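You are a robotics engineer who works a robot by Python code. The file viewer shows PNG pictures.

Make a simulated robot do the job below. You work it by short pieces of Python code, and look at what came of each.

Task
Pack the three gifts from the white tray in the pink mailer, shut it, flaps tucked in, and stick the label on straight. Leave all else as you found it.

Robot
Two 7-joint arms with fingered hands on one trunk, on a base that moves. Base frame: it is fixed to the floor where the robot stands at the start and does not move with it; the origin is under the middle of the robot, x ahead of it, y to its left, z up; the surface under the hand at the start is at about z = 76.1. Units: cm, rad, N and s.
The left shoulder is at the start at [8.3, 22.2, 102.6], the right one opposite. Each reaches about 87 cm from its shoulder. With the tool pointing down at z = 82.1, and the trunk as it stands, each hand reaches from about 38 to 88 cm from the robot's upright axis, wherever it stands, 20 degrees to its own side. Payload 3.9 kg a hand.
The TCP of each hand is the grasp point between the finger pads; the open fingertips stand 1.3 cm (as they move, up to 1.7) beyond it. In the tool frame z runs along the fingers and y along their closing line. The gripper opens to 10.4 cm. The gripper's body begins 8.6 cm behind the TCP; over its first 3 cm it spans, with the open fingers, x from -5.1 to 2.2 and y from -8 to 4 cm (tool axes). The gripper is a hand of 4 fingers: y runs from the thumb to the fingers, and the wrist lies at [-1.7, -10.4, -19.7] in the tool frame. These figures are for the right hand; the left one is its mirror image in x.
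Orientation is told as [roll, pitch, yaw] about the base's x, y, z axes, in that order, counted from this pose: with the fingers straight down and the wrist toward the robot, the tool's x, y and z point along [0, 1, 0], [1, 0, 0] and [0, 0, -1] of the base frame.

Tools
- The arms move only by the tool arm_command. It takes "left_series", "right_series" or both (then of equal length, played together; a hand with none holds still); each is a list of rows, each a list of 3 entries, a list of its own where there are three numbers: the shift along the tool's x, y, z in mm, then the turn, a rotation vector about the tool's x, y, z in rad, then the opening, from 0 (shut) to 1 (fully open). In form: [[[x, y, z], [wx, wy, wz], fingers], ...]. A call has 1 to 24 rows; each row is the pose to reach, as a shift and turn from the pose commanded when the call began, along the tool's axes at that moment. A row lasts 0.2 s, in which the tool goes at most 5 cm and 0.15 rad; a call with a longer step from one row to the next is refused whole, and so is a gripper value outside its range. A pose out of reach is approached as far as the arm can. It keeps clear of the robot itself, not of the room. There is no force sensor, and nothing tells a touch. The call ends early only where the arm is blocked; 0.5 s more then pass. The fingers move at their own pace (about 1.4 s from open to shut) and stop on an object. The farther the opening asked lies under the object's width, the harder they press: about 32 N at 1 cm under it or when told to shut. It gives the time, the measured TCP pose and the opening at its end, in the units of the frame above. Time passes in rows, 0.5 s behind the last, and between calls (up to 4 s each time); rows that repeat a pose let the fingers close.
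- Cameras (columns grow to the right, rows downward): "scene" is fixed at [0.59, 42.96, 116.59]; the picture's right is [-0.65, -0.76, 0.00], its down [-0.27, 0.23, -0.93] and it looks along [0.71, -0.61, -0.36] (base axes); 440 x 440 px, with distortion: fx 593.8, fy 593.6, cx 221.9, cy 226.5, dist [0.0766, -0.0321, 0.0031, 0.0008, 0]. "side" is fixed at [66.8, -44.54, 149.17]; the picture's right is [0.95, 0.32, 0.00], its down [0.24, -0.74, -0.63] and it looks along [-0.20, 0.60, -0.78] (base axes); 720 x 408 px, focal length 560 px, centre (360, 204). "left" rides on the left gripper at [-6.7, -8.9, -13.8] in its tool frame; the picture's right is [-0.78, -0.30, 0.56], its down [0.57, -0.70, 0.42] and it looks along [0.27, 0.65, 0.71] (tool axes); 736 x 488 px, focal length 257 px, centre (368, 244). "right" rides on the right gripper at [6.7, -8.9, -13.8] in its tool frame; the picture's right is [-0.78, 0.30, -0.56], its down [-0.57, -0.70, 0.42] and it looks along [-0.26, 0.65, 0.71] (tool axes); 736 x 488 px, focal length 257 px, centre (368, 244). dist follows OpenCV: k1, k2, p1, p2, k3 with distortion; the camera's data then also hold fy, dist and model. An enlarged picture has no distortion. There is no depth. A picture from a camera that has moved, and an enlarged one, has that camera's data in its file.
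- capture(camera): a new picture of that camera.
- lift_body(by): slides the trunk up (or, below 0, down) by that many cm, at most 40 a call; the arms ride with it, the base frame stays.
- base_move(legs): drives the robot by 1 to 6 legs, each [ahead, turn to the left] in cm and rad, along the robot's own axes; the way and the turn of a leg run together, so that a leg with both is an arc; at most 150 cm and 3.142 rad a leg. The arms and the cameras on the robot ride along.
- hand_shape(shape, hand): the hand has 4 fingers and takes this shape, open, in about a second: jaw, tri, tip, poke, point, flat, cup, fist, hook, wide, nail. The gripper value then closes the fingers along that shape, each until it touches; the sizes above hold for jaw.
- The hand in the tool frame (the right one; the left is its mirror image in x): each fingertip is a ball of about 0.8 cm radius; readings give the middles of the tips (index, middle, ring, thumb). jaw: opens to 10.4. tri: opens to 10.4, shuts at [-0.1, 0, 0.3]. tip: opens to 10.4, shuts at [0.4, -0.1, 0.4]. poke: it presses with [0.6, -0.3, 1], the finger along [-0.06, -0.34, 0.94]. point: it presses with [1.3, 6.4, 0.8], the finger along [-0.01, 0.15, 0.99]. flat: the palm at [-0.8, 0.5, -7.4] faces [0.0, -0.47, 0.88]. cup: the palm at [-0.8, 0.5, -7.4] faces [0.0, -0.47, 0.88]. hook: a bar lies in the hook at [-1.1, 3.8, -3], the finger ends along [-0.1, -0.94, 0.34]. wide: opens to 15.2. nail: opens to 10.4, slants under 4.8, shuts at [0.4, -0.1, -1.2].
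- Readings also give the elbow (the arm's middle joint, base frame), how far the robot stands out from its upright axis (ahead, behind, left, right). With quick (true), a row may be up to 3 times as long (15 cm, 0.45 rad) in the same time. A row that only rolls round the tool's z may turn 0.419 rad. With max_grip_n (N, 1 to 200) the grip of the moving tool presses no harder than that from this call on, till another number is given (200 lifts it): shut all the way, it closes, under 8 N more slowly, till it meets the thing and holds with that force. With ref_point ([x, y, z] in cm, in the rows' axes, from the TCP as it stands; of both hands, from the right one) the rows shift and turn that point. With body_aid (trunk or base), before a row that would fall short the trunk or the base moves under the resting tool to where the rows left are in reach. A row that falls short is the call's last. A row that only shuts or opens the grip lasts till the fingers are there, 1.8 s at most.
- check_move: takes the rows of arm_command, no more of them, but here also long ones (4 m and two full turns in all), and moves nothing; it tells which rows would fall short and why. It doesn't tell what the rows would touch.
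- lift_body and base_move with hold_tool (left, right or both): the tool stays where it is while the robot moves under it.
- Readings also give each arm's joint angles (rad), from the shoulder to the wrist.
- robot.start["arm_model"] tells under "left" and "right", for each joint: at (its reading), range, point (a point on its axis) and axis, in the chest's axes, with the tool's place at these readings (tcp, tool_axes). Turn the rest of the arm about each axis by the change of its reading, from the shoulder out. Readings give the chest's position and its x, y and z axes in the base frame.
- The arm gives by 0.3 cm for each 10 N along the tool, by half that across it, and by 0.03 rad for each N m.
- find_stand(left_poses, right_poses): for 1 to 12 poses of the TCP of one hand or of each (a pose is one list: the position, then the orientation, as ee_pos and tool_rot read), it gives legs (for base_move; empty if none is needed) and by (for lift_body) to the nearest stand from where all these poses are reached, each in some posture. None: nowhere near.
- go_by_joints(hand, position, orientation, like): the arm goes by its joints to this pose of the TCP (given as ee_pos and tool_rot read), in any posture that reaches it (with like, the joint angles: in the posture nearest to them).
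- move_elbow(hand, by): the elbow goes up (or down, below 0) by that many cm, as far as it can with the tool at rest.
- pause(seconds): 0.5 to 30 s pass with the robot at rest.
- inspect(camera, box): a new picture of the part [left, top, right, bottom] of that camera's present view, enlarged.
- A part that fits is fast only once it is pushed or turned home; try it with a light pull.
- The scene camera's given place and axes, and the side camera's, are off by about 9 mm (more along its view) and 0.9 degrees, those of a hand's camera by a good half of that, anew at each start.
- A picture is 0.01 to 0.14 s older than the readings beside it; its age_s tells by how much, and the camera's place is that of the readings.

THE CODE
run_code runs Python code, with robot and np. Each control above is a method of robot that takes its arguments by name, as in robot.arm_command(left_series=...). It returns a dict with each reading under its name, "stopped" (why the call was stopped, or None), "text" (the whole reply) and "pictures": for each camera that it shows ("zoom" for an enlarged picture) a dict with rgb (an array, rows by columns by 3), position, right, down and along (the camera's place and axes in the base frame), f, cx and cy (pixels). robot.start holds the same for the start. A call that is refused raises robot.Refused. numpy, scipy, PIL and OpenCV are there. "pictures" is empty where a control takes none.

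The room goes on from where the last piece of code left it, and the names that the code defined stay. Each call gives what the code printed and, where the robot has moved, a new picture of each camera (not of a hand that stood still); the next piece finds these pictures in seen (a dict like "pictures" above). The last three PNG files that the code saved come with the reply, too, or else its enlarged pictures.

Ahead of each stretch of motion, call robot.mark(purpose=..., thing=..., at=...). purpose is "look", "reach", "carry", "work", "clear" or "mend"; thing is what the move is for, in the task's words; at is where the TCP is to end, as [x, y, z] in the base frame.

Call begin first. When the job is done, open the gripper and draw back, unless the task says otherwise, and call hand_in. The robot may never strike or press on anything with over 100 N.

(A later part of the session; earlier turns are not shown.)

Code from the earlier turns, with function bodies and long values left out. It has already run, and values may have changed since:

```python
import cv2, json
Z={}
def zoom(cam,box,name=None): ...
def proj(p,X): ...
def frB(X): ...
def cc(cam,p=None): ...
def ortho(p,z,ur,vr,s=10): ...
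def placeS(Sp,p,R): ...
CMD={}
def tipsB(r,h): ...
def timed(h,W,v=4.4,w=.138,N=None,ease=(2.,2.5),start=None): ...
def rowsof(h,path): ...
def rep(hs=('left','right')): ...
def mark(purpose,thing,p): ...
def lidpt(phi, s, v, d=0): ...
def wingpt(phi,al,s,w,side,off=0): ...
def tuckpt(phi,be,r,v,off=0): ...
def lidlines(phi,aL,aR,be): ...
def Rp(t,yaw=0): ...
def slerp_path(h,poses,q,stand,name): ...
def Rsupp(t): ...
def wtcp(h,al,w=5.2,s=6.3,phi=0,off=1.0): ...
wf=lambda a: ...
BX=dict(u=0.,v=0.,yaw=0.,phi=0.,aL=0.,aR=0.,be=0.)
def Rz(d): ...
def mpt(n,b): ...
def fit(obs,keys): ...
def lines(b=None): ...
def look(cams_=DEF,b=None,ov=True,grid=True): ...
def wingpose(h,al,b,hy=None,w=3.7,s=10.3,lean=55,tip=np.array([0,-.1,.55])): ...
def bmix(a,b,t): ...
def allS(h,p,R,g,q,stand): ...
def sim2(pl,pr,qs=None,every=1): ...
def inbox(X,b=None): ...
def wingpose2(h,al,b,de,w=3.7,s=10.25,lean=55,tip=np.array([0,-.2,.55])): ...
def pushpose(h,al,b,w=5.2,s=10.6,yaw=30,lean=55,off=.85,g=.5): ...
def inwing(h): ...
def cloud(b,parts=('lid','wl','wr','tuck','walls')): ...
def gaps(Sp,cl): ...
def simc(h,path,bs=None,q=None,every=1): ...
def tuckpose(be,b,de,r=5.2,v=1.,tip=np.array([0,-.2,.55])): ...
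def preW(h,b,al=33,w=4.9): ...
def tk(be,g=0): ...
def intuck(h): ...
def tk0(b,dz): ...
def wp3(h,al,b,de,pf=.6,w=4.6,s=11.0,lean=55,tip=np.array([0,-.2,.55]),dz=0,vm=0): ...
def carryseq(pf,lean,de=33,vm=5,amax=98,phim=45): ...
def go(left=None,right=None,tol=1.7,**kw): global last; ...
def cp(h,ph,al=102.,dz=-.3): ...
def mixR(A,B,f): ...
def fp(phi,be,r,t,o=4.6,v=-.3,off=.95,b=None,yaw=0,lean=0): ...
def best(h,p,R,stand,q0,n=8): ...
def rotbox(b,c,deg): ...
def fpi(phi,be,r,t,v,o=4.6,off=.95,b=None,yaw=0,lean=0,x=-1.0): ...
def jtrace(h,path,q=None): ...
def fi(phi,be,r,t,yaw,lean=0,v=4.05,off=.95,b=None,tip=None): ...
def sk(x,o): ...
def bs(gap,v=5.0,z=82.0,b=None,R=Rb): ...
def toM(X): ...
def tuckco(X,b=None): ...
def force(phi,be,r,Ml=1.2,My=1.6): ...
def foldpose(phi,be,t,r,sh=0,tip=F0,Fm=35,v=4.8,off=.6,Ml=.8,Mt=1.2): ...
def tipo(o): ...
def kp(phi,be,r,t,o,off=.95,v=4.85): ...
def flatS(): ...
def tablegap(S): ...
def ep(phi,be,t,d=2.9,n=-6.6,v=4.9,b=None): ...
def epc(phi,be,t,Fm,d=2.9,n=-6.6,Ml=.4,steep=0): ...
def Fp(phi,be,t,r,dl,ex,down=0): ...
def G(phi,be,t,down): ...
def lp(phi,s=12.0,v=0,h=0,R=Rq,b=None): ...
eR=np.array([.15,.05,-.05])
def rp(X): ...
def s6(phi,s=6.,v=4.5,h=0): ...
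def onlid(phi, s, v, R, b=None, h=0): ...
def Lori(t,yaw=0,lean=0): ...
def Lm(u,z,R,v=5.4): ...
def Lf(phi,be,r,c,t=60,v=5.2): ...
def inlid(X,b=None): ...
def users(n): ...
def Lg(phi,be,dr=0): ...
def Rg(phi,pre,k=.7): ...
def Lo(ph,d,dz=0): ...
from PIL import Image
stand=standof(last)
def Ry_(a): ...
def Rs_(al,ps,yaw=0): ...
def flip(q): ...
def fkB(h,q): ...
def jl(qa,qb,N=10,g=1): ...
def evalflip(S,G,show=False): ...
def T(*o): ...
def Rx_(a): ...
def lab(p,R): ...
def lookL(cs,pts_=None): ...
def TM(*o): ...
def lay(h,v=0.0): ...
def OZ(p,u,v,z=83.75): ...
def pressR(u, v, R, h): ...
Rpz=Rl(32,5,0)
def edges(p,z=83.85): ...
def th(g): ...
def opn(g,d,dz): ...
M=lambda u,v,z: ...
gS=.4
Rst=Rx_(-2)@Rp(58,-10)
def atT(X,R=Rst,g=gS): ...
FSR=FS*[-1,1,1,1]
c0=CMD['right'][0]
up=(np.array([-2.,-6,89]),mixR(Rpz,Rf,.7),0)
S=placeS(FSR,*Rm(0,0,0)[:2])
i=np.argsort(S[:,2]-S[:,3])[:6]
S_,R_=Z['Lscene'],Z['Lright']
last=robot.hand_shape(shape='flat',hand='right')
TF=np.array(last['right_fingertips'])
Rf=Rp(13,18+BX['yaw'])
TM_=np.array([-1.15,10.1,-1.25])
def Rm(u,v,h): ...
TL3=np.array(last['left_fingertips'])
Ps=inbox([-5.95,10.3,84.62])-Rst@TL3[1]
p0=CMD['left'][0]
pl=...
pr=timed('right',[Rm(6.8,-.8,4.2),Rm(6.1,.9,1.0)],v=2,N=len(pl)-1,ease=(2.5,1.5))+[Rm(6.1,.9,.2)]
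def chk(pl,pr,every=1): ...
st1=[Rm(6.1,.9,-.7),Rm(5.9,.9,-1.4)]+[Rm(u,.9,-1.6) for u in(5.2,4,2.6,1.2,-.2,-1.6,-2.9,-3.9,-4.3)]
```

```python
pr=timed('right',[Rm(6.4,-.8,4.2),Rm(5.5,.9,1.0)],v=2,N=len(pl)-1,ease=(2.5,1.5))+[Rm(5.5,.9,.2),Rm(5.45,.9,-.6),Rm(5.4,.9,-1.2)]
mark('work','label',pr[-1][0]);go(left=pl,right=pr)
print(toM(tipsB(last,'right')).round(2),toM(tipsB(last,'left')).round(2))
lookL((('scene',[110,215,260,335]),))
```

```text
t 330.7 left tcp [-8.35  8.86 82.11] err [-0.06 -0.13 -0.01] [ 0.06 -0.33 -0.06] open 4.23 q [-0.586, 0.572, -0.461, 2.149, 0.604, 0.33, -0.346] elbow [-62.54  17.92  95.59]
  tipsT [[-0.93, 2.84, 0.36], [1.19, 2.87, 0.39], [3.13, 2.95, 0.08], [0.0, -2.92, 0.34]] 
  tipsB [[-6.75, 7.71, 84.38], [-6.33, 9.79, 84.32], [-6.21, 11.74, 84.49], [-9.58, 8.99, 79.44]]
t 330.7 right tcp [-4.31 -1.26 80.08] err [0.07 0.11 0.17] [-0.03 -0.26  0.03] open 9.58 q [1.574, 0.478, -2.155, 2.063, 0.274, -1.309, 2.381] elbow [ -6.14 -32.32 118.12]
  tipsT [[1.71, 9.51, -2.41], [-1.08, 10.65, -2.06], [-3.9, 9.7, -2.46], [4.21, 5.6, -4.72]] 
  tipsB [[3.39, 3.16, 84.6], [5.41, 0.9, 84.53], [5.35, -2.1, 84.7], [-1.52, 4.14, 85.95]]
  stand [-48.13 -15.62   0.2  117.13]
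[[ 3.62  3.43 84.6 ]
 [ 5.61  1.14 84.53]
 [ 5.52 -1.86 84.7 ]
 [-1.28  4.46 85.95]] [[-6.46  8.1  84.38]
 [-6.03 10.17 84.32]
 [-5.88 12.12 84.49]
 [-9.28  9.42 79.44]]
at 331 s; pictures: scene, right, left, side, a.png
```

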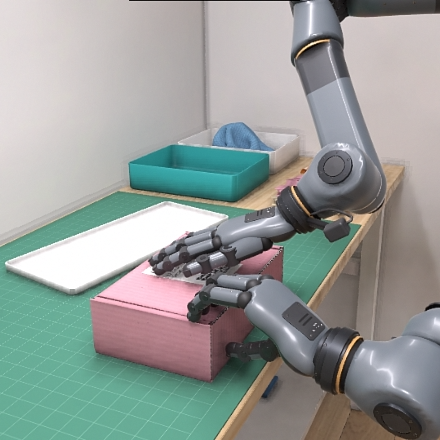

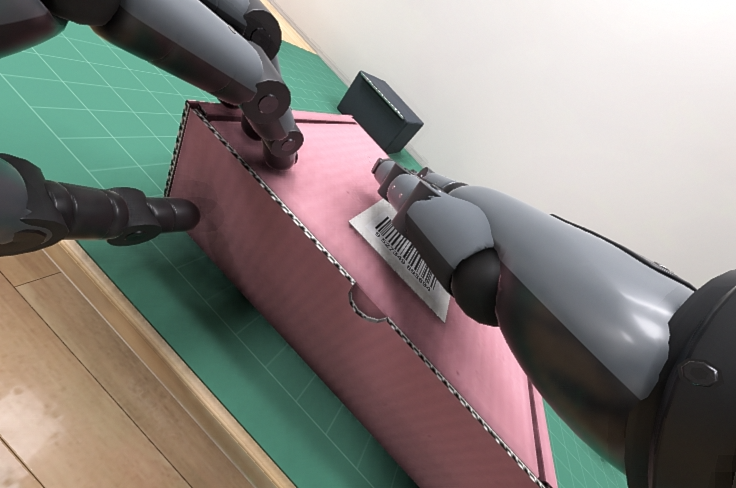

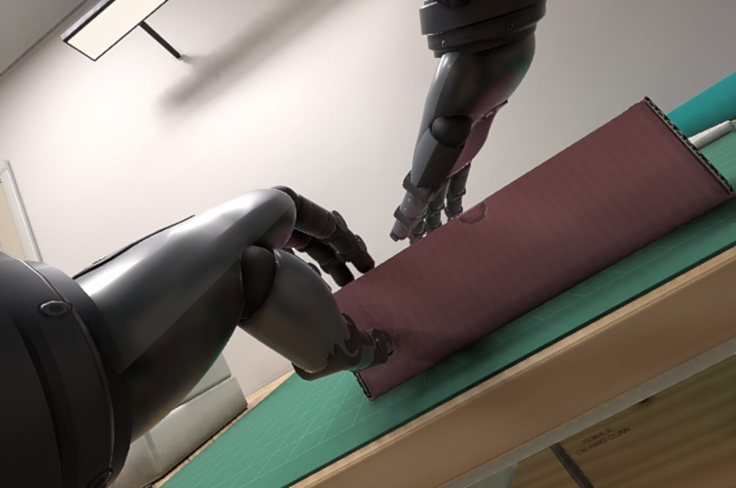

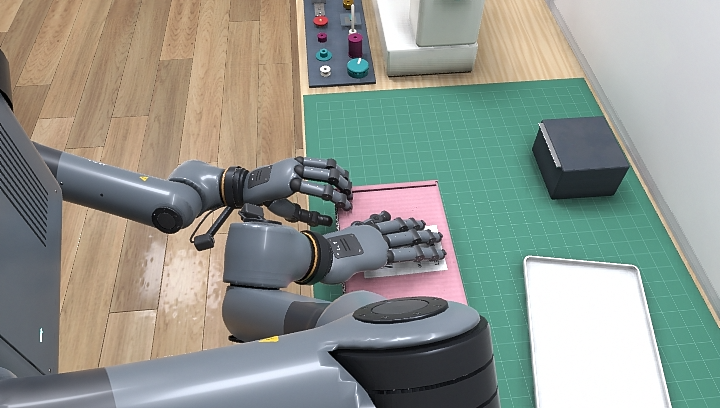

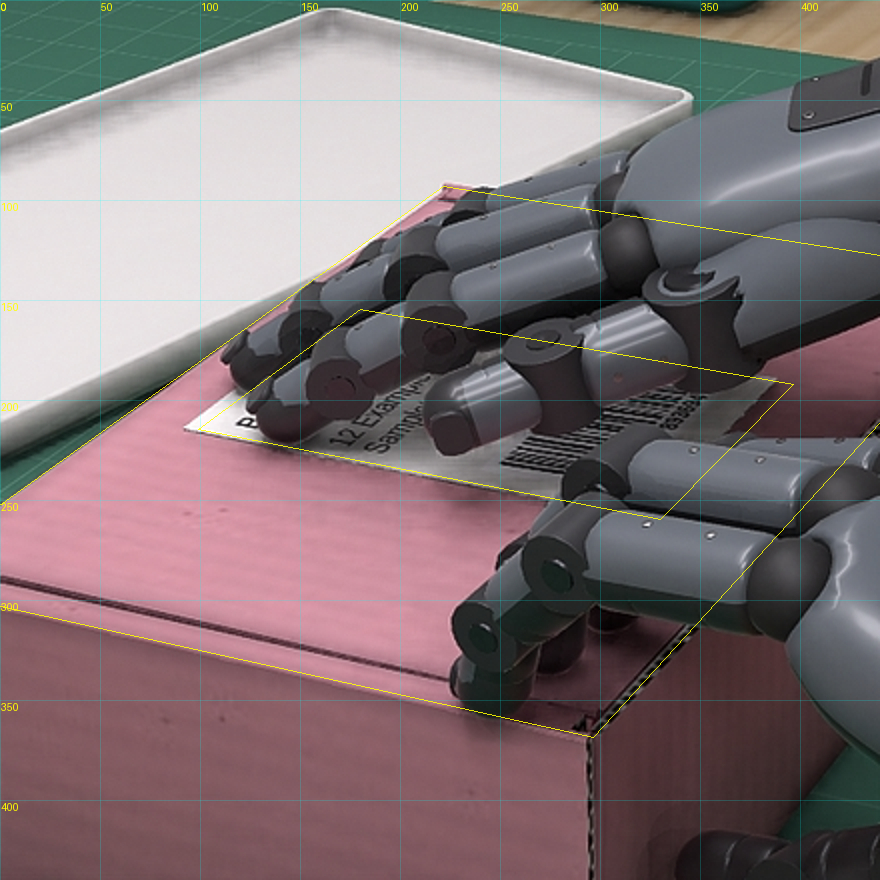

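```python
Lh=(CMD['left'][0]+[0,0,-.2],Rst,gS)
ref=cc('side',zoom('side',[420,165,490,215]))
pr=[Rm(5.4,.75,-1.55),Rm(4.9,.65,-1.6),Rm(3.8,.65,-1.6),Rm(2.6,.65,-1.6)]
mark('work','label',Rm(-4.3,.65,-1.6)[0]);go(left=[Lh],right=pr)
print(toM(tipsB(last,'right')).round(2))
lookL((('scene',[60,170,290,400]),('side',[330,170,500,340])))
```

```text
t 332.0 left tcp [-8.44  8.98 81.88] err [-0.15 -0.01 -0.04] [ 0.19 -0.29 -0.1 ] open 4.12 q [-0.585, 0.574, -0.464, 2.142, 0.602, 0.339, -0.346] elbow [-62.53  17.97  95.61]
  tipsT [[-0.97, 2.77, 0.41], [1.06, 2.74, 0.45], [3.18, 2.98, -0.06], [0.0, -2.92, 0.34]] 
  tipsB [[-6.83, 7.78, 84.06], [-6.46, 9.77, 83.95], [-6.39, 11.92, 84.36], [-9.67, 9.12, 79.21]]
t 332.0 right tcp [-6.66 -1.64 79.72] err [0.51 0.01 0.21] [ 0.12 -0.69 -0.2 ] open 9.58 q [1.553, 0.445, -2.159, 2.103, 0.26, -1.393, 2.414] elbow [ -5.95 -31.9  117.45]
  tipsT [[1.74, 9.47, -2.51], [-1.08, 10.65, -2.06], [-3.9, 9.7, -2.46], [4.21, 5.6, -4.72]] 
  tipsB [[0.95, 2.75, 84.4], [3.03, 0.47, 84.24], [2.96, -2.53, 84.41], [-3.89, 3.74, 85.62]]
  stand [-48.12 -15.64   0.2  117.14]
[[ 1.18  3.05 84.4 ]
 [ 3.23  0.74 84.24]
 [ 3.12 -2.25 84.41]
 [-3.66  4.09 85.62]]
at 332 s; pictures: scene, right, side, a.png, b.png
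```

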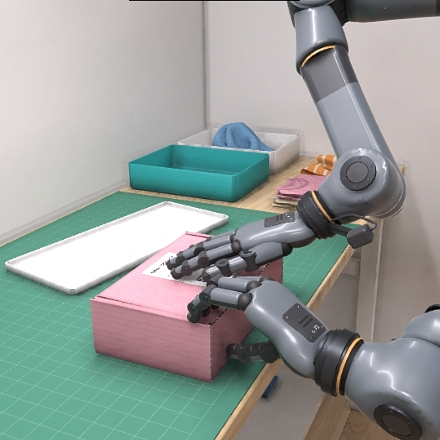

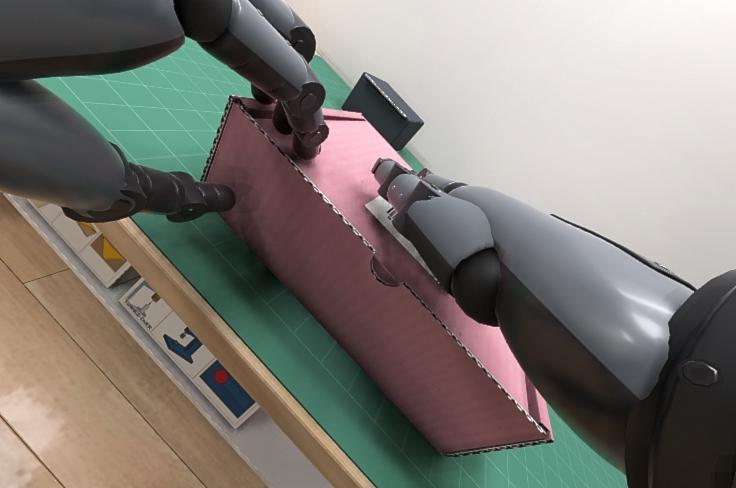

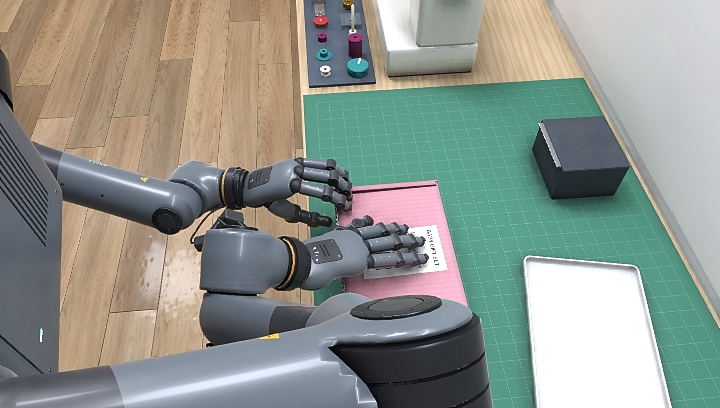

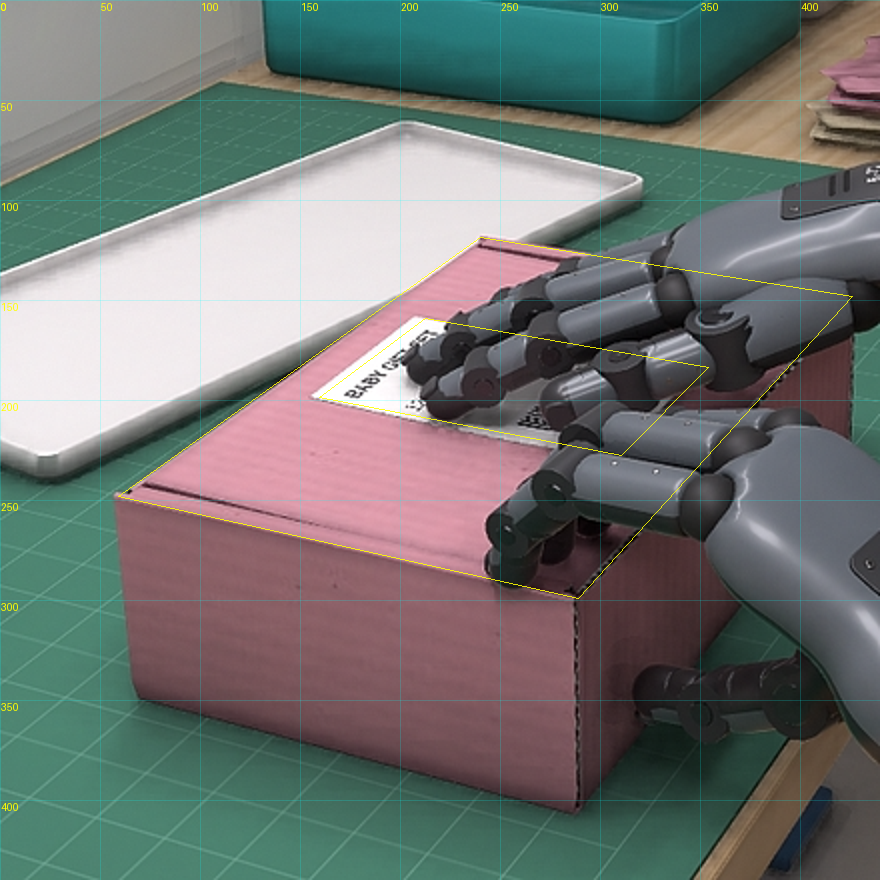

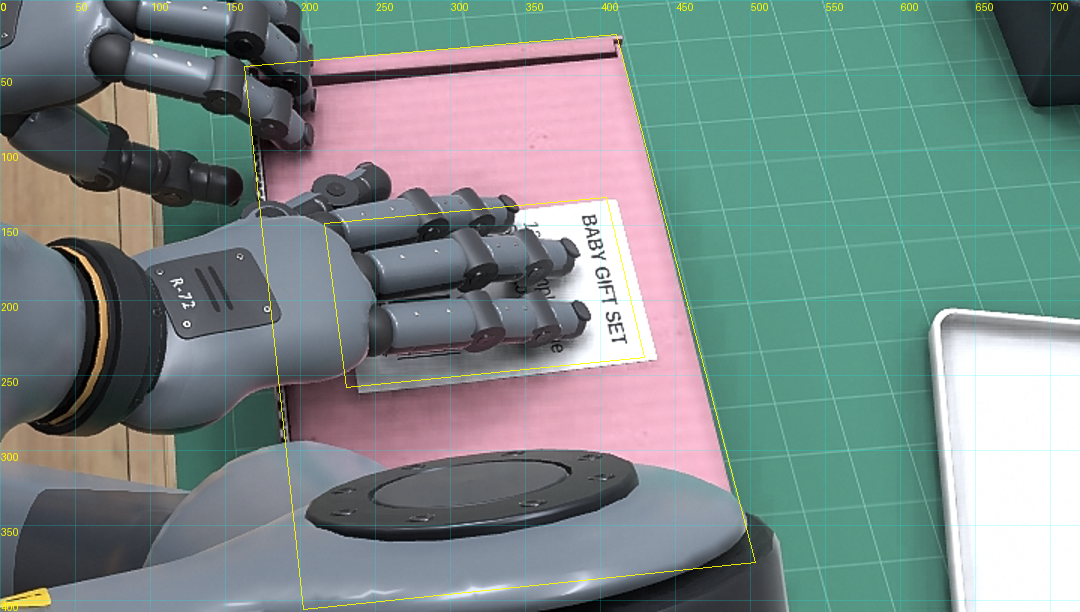

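```python
Lh=(CMD['left'][0]+[0,0,.22],Rst,gS)
pr=[Rm(u,.65,h) for u,h in((1.9,-1.58),(.6,-1.54),(-.8,-1.5),(-2.2,-1.47),(-3.3,-1.45),(-3.9,-1.45))]
mark('work','label',pr[-1][0]);go(left=[Lh],right=pr)
print(toM(tipsB(last,'right')).round(2),toM(tipsB(last,'left')).round(2))
lookL((('scene',[90,230,250,350]),('side',[330,170,500,340])))
```

```text
t 333.7 left tcp [-8.27  8.93 82.06] err [ 0.02 -0.06 -0.08] [ 0.09 -0.33 -0.13] open 4.16 q [-0.588, 0.574, -0.457, 2.155, 0.609, 0.325, -0.349] elbow [-62.4   18.27  95.22]
  tipsT [[-0.97, 2.77, 0.41], [1.17, 2.92, 0.38], [3.17, 2.79, 0.01], [0.0, -2.92, 0.34]] 
  tipsB [[-6.66, 7.73, 84.24], [-6.23, 9.83, 84.32], [-6.26, 11.87, 84.34], [-9.49, 9.07, 79.39]]
t 333.7 right tcp [-13.28  -1.73  79.72] err [0.39 0.   0.06] [ 0.08 -0.58 -0.2 ] open 9.58 q [1.518, 0.34, -2.15, 2.196, 0.284, -1.58, 2.478] elbow [ -6.79 -29.05 115.43]
  tipsT [[1.65, 9.52, -2.41], [-1.11, 10.57, -2.03], [-3.9, 9.79, -2.55], [4.21, 5.6, -4.72]] 
  tipsB [[-5.56, 2.6, 84.29], [-3.63, 0.33, 84.18], [-3.58, -2.59, 84.5], [-10.5, 3.65, 85.61]]
  stand [-48.13 -15.56   0.2  117.02]
[[ -5.34   2.97  84.29]
 [ -3.44   0.69  84.18]
 [ -3.42  -2.24  84.5 ]
 [-10.27   4.08  85.61]] [[-6.38  8.12 84.24]
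 [-5.92 10.22 84.32]
 [-5.92 12.25 84.34]
 [-9.19  9.49 79.39]]
at 334 s; pictures: scene, right, side, a.png, b.png
```

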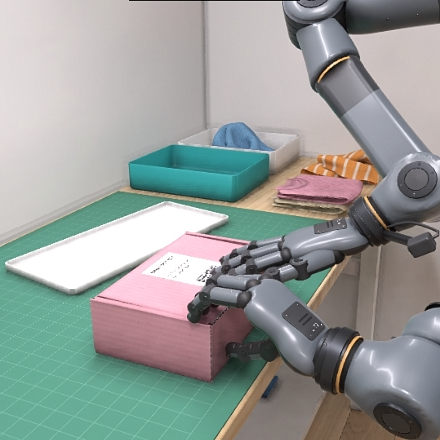

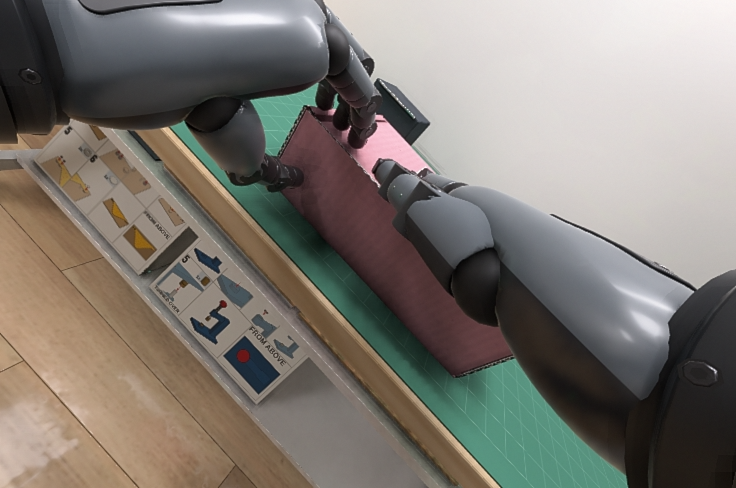

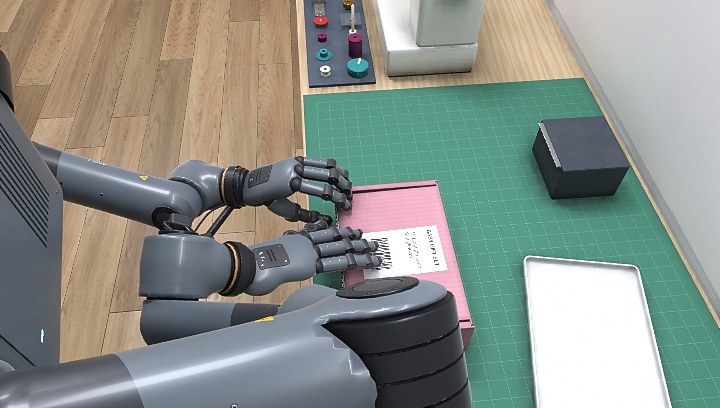

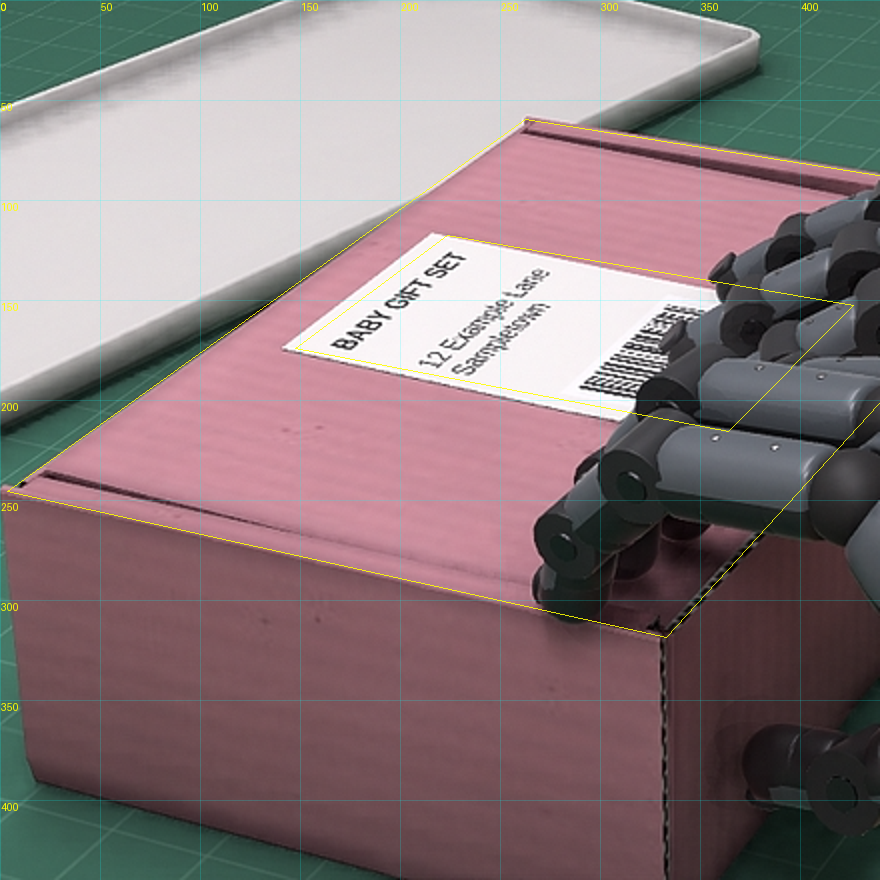

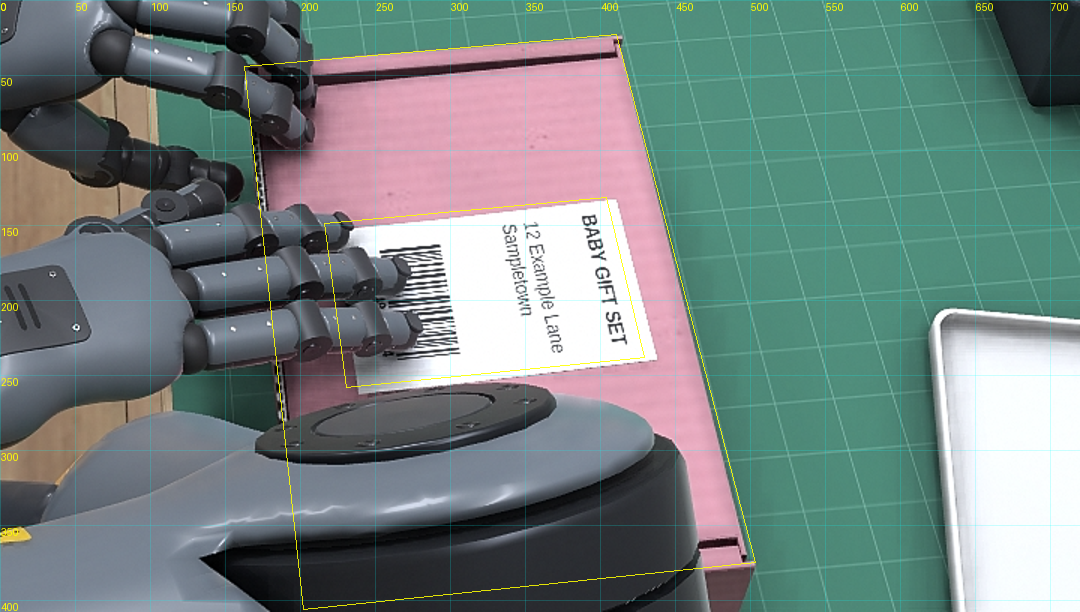

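```python
Lh=(CMD['left'][0]+[0,0,-.1],Rst,gS)
pr=[Rm(u,v,h) for u,v,h in((-4.6,.5,-1.5),(-5.05,0,-1.52),(-4.7,-.5,-1.52),(-3.6,-.6,-1.5),(-2.1,-.6,-1.48),(-.5,-.6,-1.46),(1.1,-.6,-1.44),(2.7,-.6,-1.42),(4.2,-.55,-1.4),(5.3,-.5,-1.38),(5.8,-.4,-1.38))]
mark('work','label',pr[-1][0]);go(left=[Lh],right=pr)
print(toM(tipsB(last,'right')).round(2),toM(tipsB(last,'left')).round(2))
lookL((('scene',[90,230,250,350]),('side',[330,170,500,340])))
```

```text
t 336.4 left tcp [-8.38  9.   82.05] err [-0.09  0.01  0.01] [ 0.09 -0.39 -0.07] open 4.16 q [-0.586, 0.574, -0.461, 2.149, 0.607, 0.332, -0.351] elbow [-62.21  17.85  95.4 ]
  tipsT [[-0.97, 2.77, 0.41], [1.17, 2.92, 0.38], [3.26, 2.88, 0.09], [0.0, -2.92, 0.34]] 
  tipsB [[-6.78, 7.8, 84.23], [-6.35, 9.9, 84.31], [-6.25, 12.01, 84.36], [-9.6, 9.13, 79.38]]
t 336.4 right tcp [-3.9  -2.67 79.99] err [ 0.06 -0.01  0.26] [ 0.1  -1.    0.18] open 0.01 q [1.587, 0.506, -2.19, 2.086, 0.237, -1.306, 2.407] elbow [ -5.63 -33.21 118.88]
  tipsT [[1.68, 9.56, -2.52], [-1.13, 10.58, -1.97], [-3.94, 9.66, -2.44], [4.21, 5.6, -4.72]] 
  tipsB [[3.76, 1.73, 84.74], [5.73, -0.56, 84.46], [5.68, -3.55, 84.71], [-1.2, 2.72, 85.91]]
  stand [-48.18 -15.72   0.2  117.18]
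[[ 3.97  2.   84.74]
 [ 5.91 -0.32 84.46]
 [ 5.83 -3.3  84.71]
 [-0.98  3.04 85.91]] [[-6.49  8.19 84.23]
 [-6.04 10.28 84.31]
 [-5.91 12.39 84.36]
 [-9.3   9.55 79.38]]
at 336 s; pictures: scene, right, side, a.png, b.png
```

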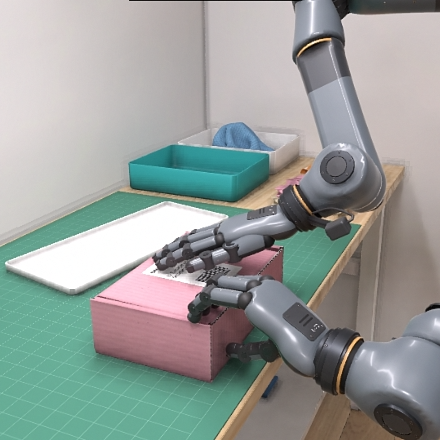

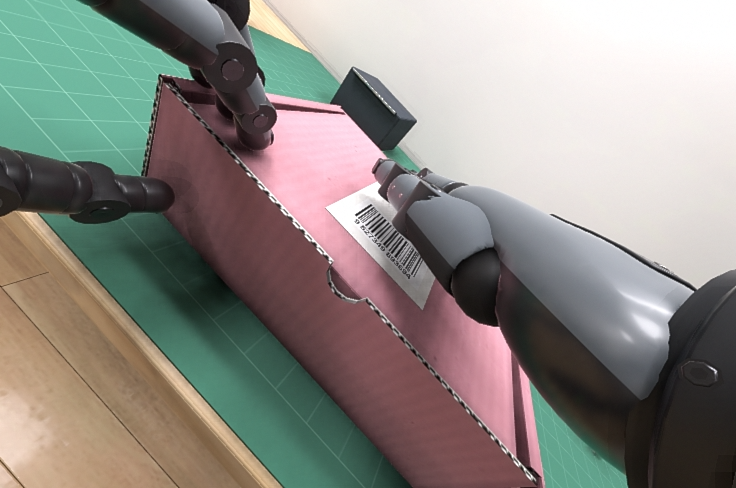

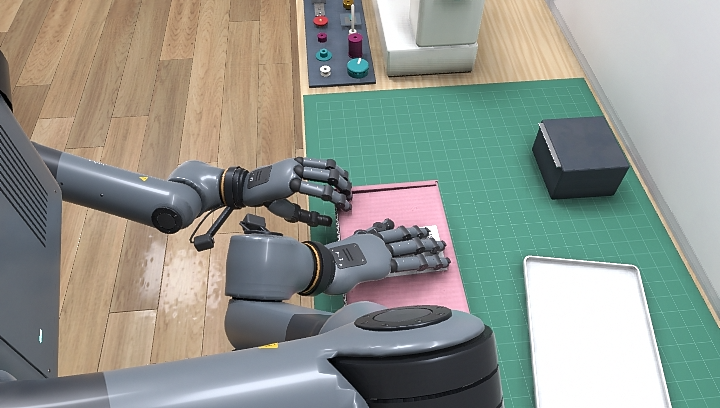

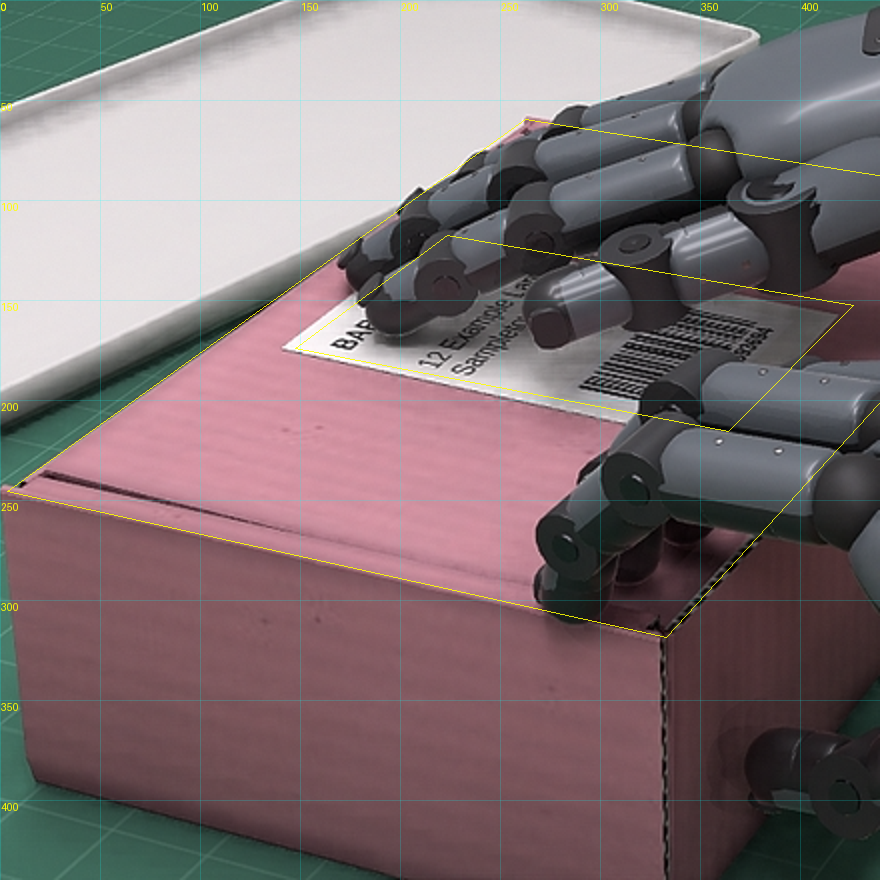

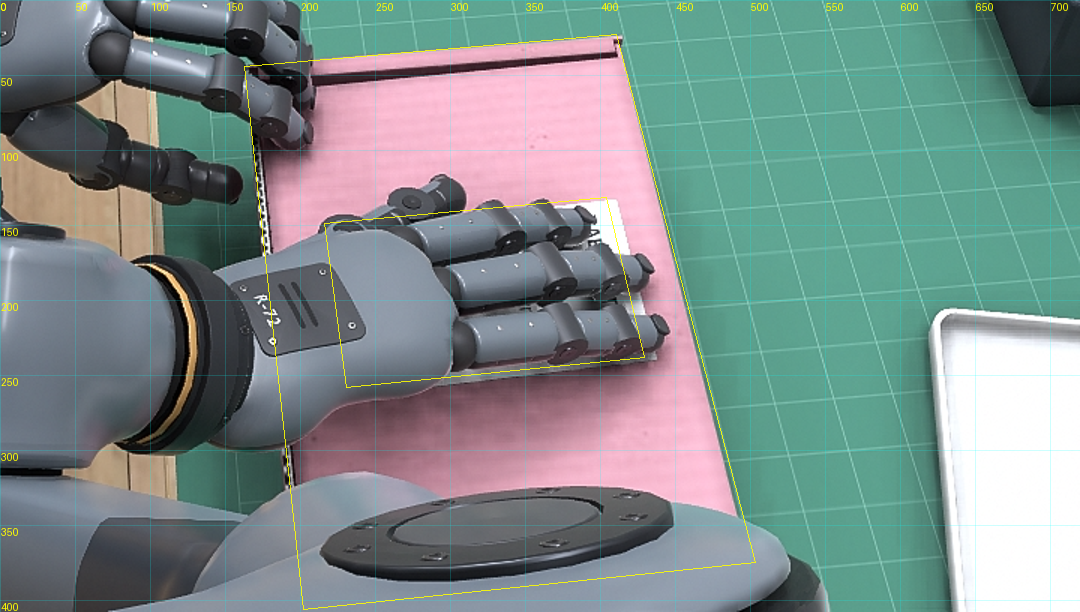

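```python
cR=CMD['right'][0];cL=CMD['left'][0]
Wr=[(cR+[0,0,3.2],Rf,1),(np.array([-9,-8,88.]),Rp(13,22),1),(np.array([-15,-15,91.]),Rp(15,28),1)]
Wl=[(cL+[-.7,0,1.1],Rst,gS+.06),(np.array([-11.5,12,86.]),Rst,.75),(np.array([-14.5,20,88.5]),Rst,1)]
N=max(len(timed('right',Wr,v=3.5)),len(timed('left',Wl,v=3.5)))
pr=timed('right',Wr,N=N);pl=timed('left',Wl,N=N);chk(pl,pr)
t=robot.check_move(left_series=rowsof('left',pl),right_series=rowsof('right',pr))['text'];print(t)
if t.startswith('every'):
    mark('clear','mailer and label',pr[-1][0]);go(left=pl,right=pr)
    lookL((('scene',[70,180,290,400]),('side',[320,165,500,365]),('right',None)))
```

```text
0 [-8.3  9.4 82.5] [ 5.6 -0.4 84. ] e0.0 0.0 [ 1.6   0.53 -2.18  2.11  0.26 -1.29  2.39] gap 5.0 [-7.  8. 85.] L {'lid': 0.3, 'walls': 0.5} R {'lid': -0.4, 'walls': 1.1} tab 7.1
1 [-9.1  9.5 83.6] [ 5.6 -0.4 86.5] e0.0 0.0 [ 1.65  0.57 -2.15  2.16  0.3  -1.3   2.37] gap 5.6 [-7.  8. 86.] L {'lid': 1.7, 'walls': 1.7} R {'lid': 2.0, 'walls': 2.7} tab 9.6
2 [-9.9 10.2 84.6] [ 4.2 -1.7 88.9] e0.0 0.0 [ 1.7   0.64 -2.15  2.28  0.3  -1.32  2.36] gap 7.5 [-8.  9. 88.] L {'lid': 3.2, 'walls': 2.8} R {'lid': 4.5, 'walls': 5.5} tab 12.0
3 [-10.6  11.5  85.5] [ 2.2 -3.6 90.4] e0.0 0.0 [ 1.72  0.71 -2.18  2.4   0.26 -1.36  2.36] gap 9.7 [-9. 10. 89.] L {'lid': 4.5, 'walls': 3.8} R {'lid': 6.0, 'walls': 8.0} tab 13.5
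4 [-11.6  13.2  86.4] [ 0.  -5.5 91.7] e0.0 0.0 [ 1.75  0.78 -2.23  2.51  0.2  -1.38  2.36] gap 12.9 [-9. 11. 90.] L {'lid': 5.8, 'walls': 5.1} R {'lid': 7.3, 'walls': 8.5} tab 14.8
5 [-12.6  15.7  87.3] [-2.1 -7.5 93. ] e0.0 3.4 [ 1.75  0.76 -2.29  2.51  0.11 -1.38  2.39] gap 17.3 [-10.  14.  92.] L {'lid': 7.9, 'walls': 7.1} R {'lid': 8.6, 'walls': 9.3} tab 16.1
6 [-13.4  18.3  88. ] [-4.3 -9.5 94.1] e0.0 6.9 [ 1.75  0.76 -2.36  2.51  0.02 -1.38  2.39] gap 22.2 [-11.  16.  93.] L {'lid': 10.1, 'walls': 9.4} R {'lid': 9.7, 'walls': 10.0} tab 17.3
7 [-13.9  19.9  88.4] [ -5.6 -10.8  94.7] e0.0 9.1 [ 1.75  0.76 -2.41  2.51 -0.06 -1.38  2.39] gap 23.7 [-47.   7. 118.] L {'lid': 11.4, 'walls': 10.8} R {'lid': 10.2, 'walls': 10.4} tab 17.8
8 [-14.1  20.5  88.5] [ -6.1 -11.2  94.8] e0.0 9.8 [ 1.75  0.76 -2.43  2.51 -0.09 -1.38  2.39] gap 23.8 [-47.   7. 118.] L {'lid': 11.9, 'walls': 11.3} R {'lid': 10.4, 'walls': 10.5} tab 17.9
right hand would fall short: row 7, 8, 9 (row 7: the arm would meet the robot's body; short by 3.1 cm and 0.035 rad; the last pose is in reach with the trunk moved by 10.0 cm; with body_aid the robot looks for a place from which the rows are in reach)
left fingertips at the last pose, as now bent (base frame): [[38.4, 10.7, 90.7], [37.9, 12.6, 90.7], [37.2, 14.6, 90.8], [35.2, 10.6, 85.9]]
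right fingertips at the last pose, as now bent (base frame): [[54.6, -13.0, 95.9], [57.5, -13.8, 95.6], [59.2, -16.3, 95.8], [50.0, -15.0, 97.0]]
at 336 s; pictures: scene, side
```

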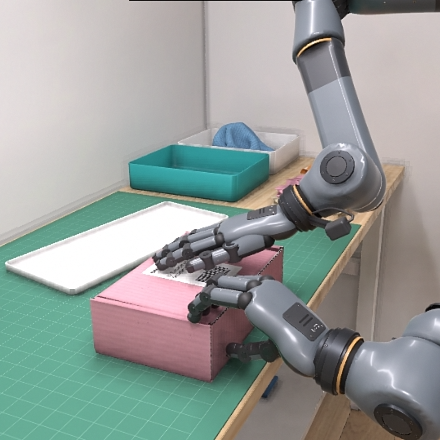

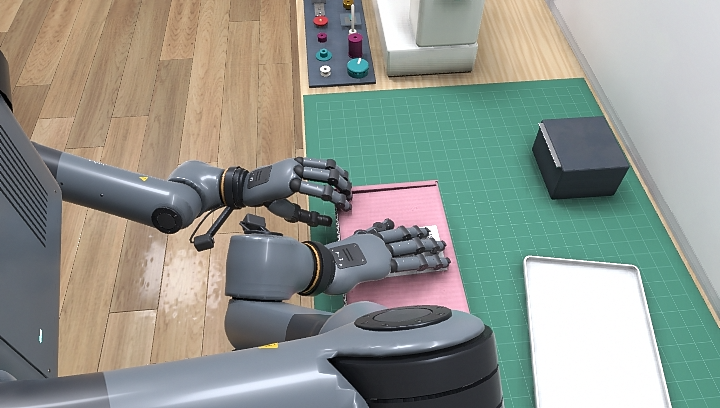

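```python
Wr=[(cR+[0,0,3.2],Rf,1),(np.array([-5.2,-6,89.5]),Rp(14,18),1),(np.array([-7,-10,95.]),Rp(16,16),1)]
N=max(len(timed('right',Wr,v=3.5)),len(timed('left',Wl,v=3.5)))
pr=timed('right',Wr,N=N);pl=timed('left',Wl,N=N);chk(pl,pr,2)
t=robot.check_move(left_series=rowsof('left',pl),right_series=rowsof('right',pr))['text'];print(t)
if t.startswith('every'):
    mark('clear','mailer and label',pr[-1][0]);go(left=pl,right=pr)
    lookL((('scene',[70,180,290,400]),('side',[320,165,500,365]),('right',None)))
```

```text
0 [-8.3  9.4 82.6] [ 5.6 -0.4 84. ] e0.0 0.0 [ 1.6   0.52 -2.18  2.1   0.26 -1.29  2.39] gap 5.0 [-7.  8. 85.] L {'lid': 0.4, 'walls': 0.6} R {'lid': -0.4, 'walls': 1.1} tab 7.1
2 [-10.1  10.6  84.9] [ 5.3 -1.3 89.2] e0.0 0.0 [ 1.7   0.63 -2.13  2.25  0.33 -1.32  2.35] gap 7.6 [-8.  9. 88.] L {'lid': 3.6, 'walls': 3.1} R {'lid': 4.8, 'walls': 5.3} tab 12.3
4 [-12.3  14.9  87. ] [ 4.  -4.7 94.5] e0.0 0.0 [ 1.79  0.79 -2.13  2.45  0.35 -1.37  2.33] gap 14.9 [-10.  13.  91.] L {'lid': 7.3, 'walls': 6.4} R {'lid': 10.0, 'walls': 10.7} tab 17.6
6 [-13.9  19.9  88.4] [ 2.6 -7.8 98.5] e0.0 5.0 [ 1.83  0.82 -2.1   2.45  0.42 -1.37  2.3 ] gap 22.4 [-11.  18.  93.] L {'lid': 11.4, 'walls': 10.8} R {'lid': 14.1, 'walls': 14.6} tab 21.6
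every row is in reach
left fingertips at the last pose, as now bent (base frame): [[38.4, 10.7, 90.7], [37.9, 12.6, 90.7], [37.2, 14.6, 90.8], [35.2, 10.6, 85.9]]
right fingertips at the last pose, as now bent (base frame): [[61.3, -6.2, 100.0], [64.0, -7.5, 99.7], [65.1, -10.3, 100.0], [56.3, -7.2, 101.0]]
t 341.0 left tcp [-14.49  20.05  88.42] err [ 0.01  0.05 -0.08] [ 0.01 -0.27 -0.16] open 10.27 q [-0.874, 0.935, -0.133, 2.293, 0.663, 0.504, -0.049] elbow [-67.24  24.72 106.07]
  tipsT [[-1.12, 5.79, 0.31], [1.13, 6.01, 0.35], [3.48, 5.88, 0.1], [-0.05, -5.96, 0.13]] 
  tipsB [[-11.43, 18.53, 93.24], [-10.88, 20.72, 93.33], [-10.75, 23.08, 93.27], [-17.47, 20.36, 83.27]]
t 341.0 right tcp [-6.82 -9.88 94.87] err [ 0.18  0.12 -0.13] [-0.28 -0.01  0.31] open 0.01 q [0.091, 0.257, -0.96, 2.424, -0.51, -1.656, 0.764] elbow [-31.5  -39.96  88.48]
  tipsT [[1.68, 9.56, -2.52], [-1.13, 10.58, -1.97], [-3.94, 9.66, -2.44], [4.21, 5.6, -4.72]] 
  tipsB [[0.86, -5.86, 99.91], [2.74, -8.24, 99.67], [2.56, -11.22, 99.89], [-4.08, -4.67, 100.93]]
  stand [-48.11 -15.75   0.2  116.87]
at 341 s; pictures: scene, right, left, side, a.png, b.png, c.png
```

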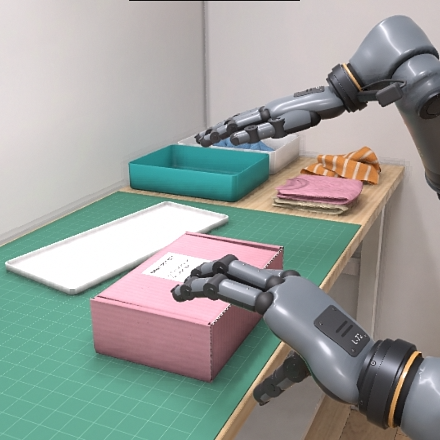

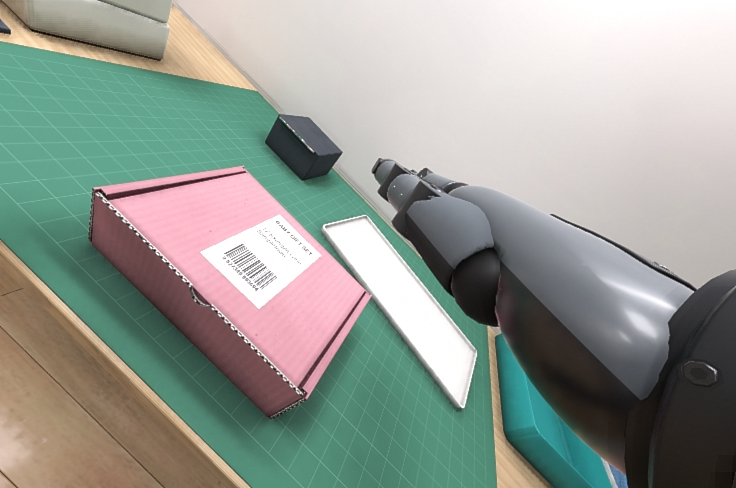

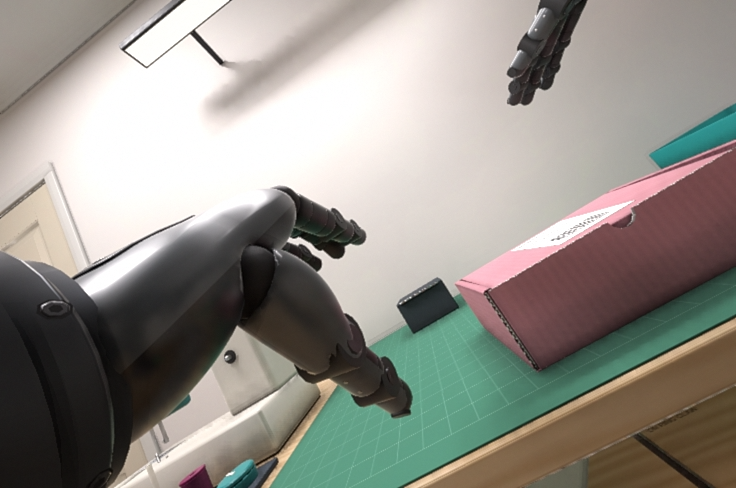

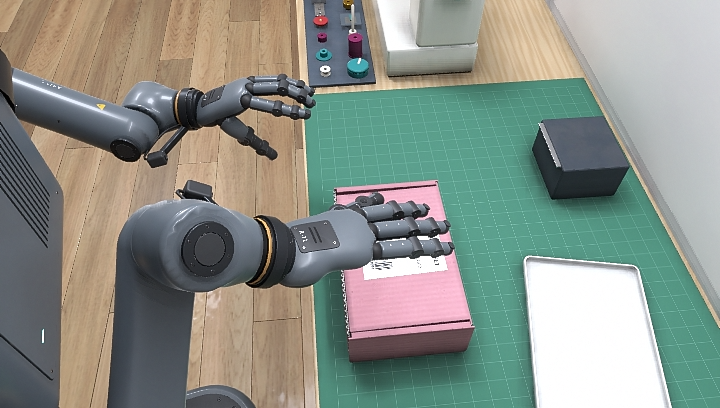

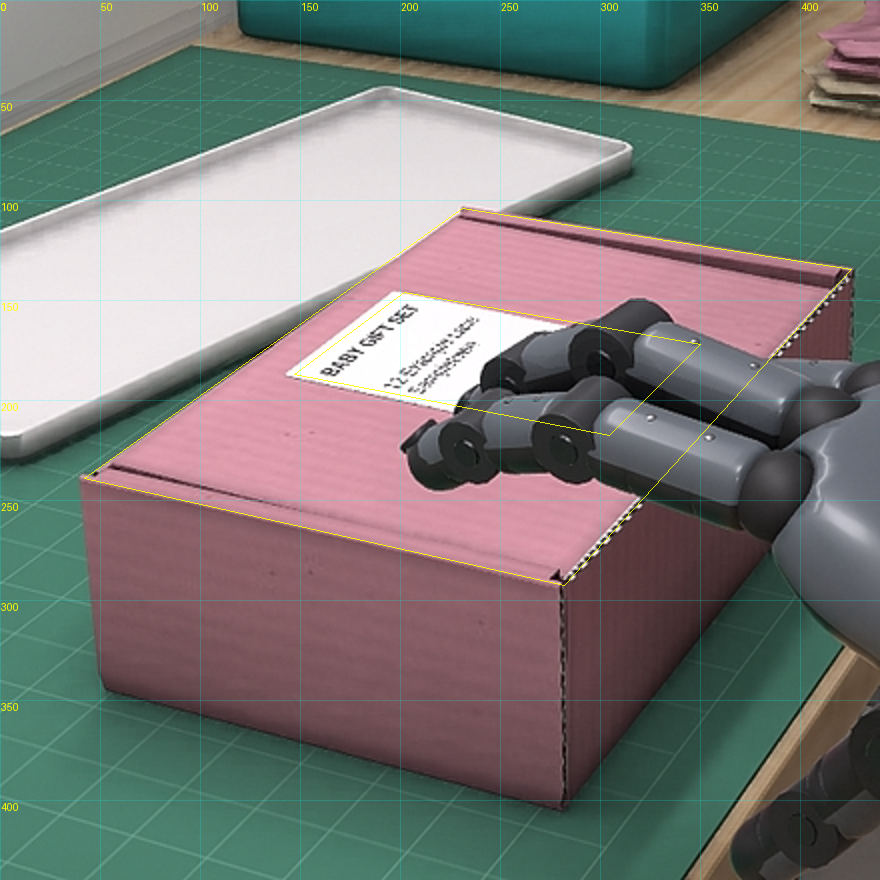

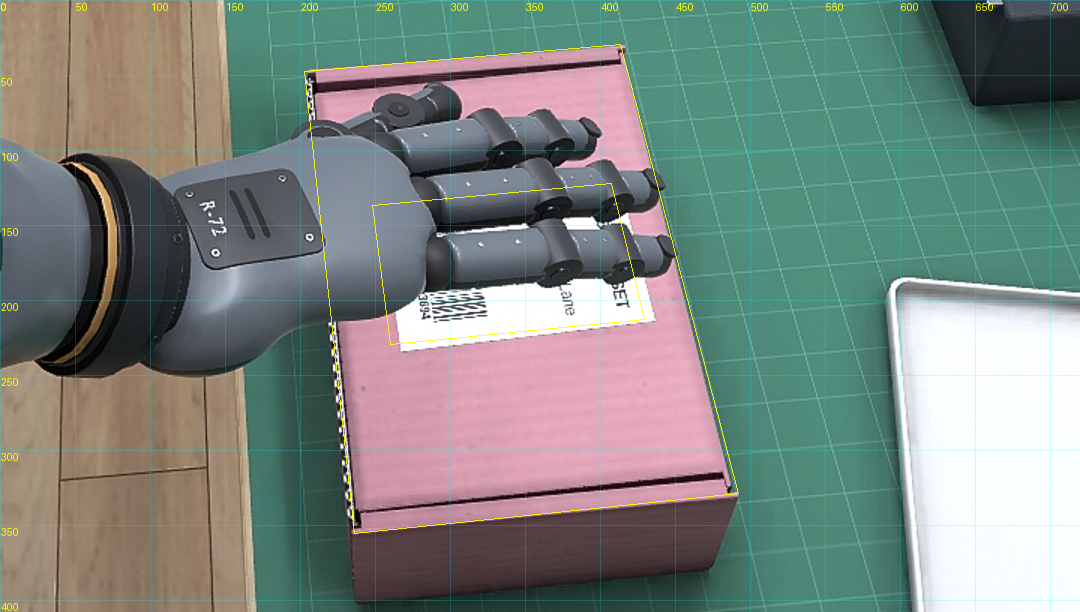

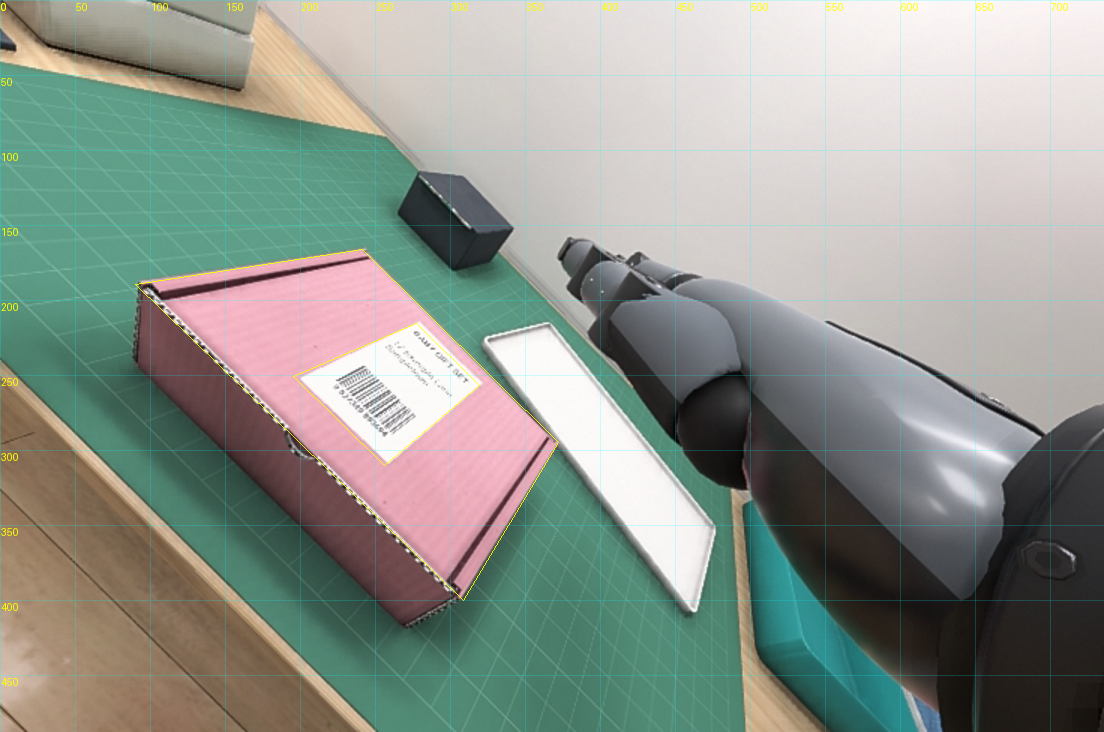

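```python
p=cc('right',zoom('right',[80,150,390,430]));Z['fin']=p
ortho(p,83.55,(-10,10),(-14,14),36).save('a.png')
im=p['rgb'].astype(np.float32);ratio=im[...,1]/np.maximum(im[...,0],1);t=np.linspace(0,1,300)
def scanline(P,test):
    q=proj(p,frB(inbox(P.reshape(-1,3)))).reshape(*P.shape[:2],2).astype(np.float32);s=cv2.remap(ratio,q[...,0]-.5,q[...,1]-.5,cv2.INTER_LINEAR);return P[np.arange(len(P)),np.argmax(test(s),axis=1)]
zl=lambda u:83.76-.38*(7.87-u)/14
for nm,a,b in(('label left',3.3,5),('label right',-3.2,-5)):
    E=scanline(np.stack([np.stack([np.full_like(t,u),a+(b-a)*t,np.full_like(t,zl(u))],1) for u in np.linspace(-4.5,5.5,30)]),lambda s:s<.85);c=np.polyfit(E[:,0],E[:,1],1);print(nm,round(np.degrees(np.arctan(c[0])),2),round(c[1],2))
for nm,vs,a,b,test in(('label far',np.linspace(-3,3,20),5.8,7,lambda s:s<.85),('label near',np.linspace(-3,3,20),-4.8,-6.5,lambda s:s<.85),('mailer back',np.linspace(-4,11,30),7,9,lambda s:s>1.0)):
    E=scanline(np.stack([np.stack([a+(b-a)*t,np.full_like(t,v),np.full_like(t,zl(a))],1) for v in vs]),test);c=np.polyfit(E[:,1],E[:,0],1);print(nm,round(-np.degrees(np.arctan(c[0])),2),round(c[1],2))
q=zoom('left',[490,170,670,290]);Image.fromarray(q['rgb']).resize((1104,732)).save('b.png')
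s0=robot.start['pictures'];now={c:robot.capture(camera=c)['pictures'][c]['rgb'] for c in('scene','side')}
W_=Image.new('RGB',(1160,880));W_.paste(Image.fromarray(s0['scene']['rgb']),(0,0));W_.paste(Image.fromarray(now['scene']),(0,440));W_.paste(Image.fromarray(s0['side']['rgb']),(440,0));W_.paste(Image.fromarray(now['side']),(440,440));W_.save('c.png')
```

```text
label left 0.5 3.75
label right 0.41 -3.83
label far 0.33 6.24
label near 0.36 -5.17
mailer back -0.72 7.73
at 341 s; pictures: a.png, b.png, c.png
```

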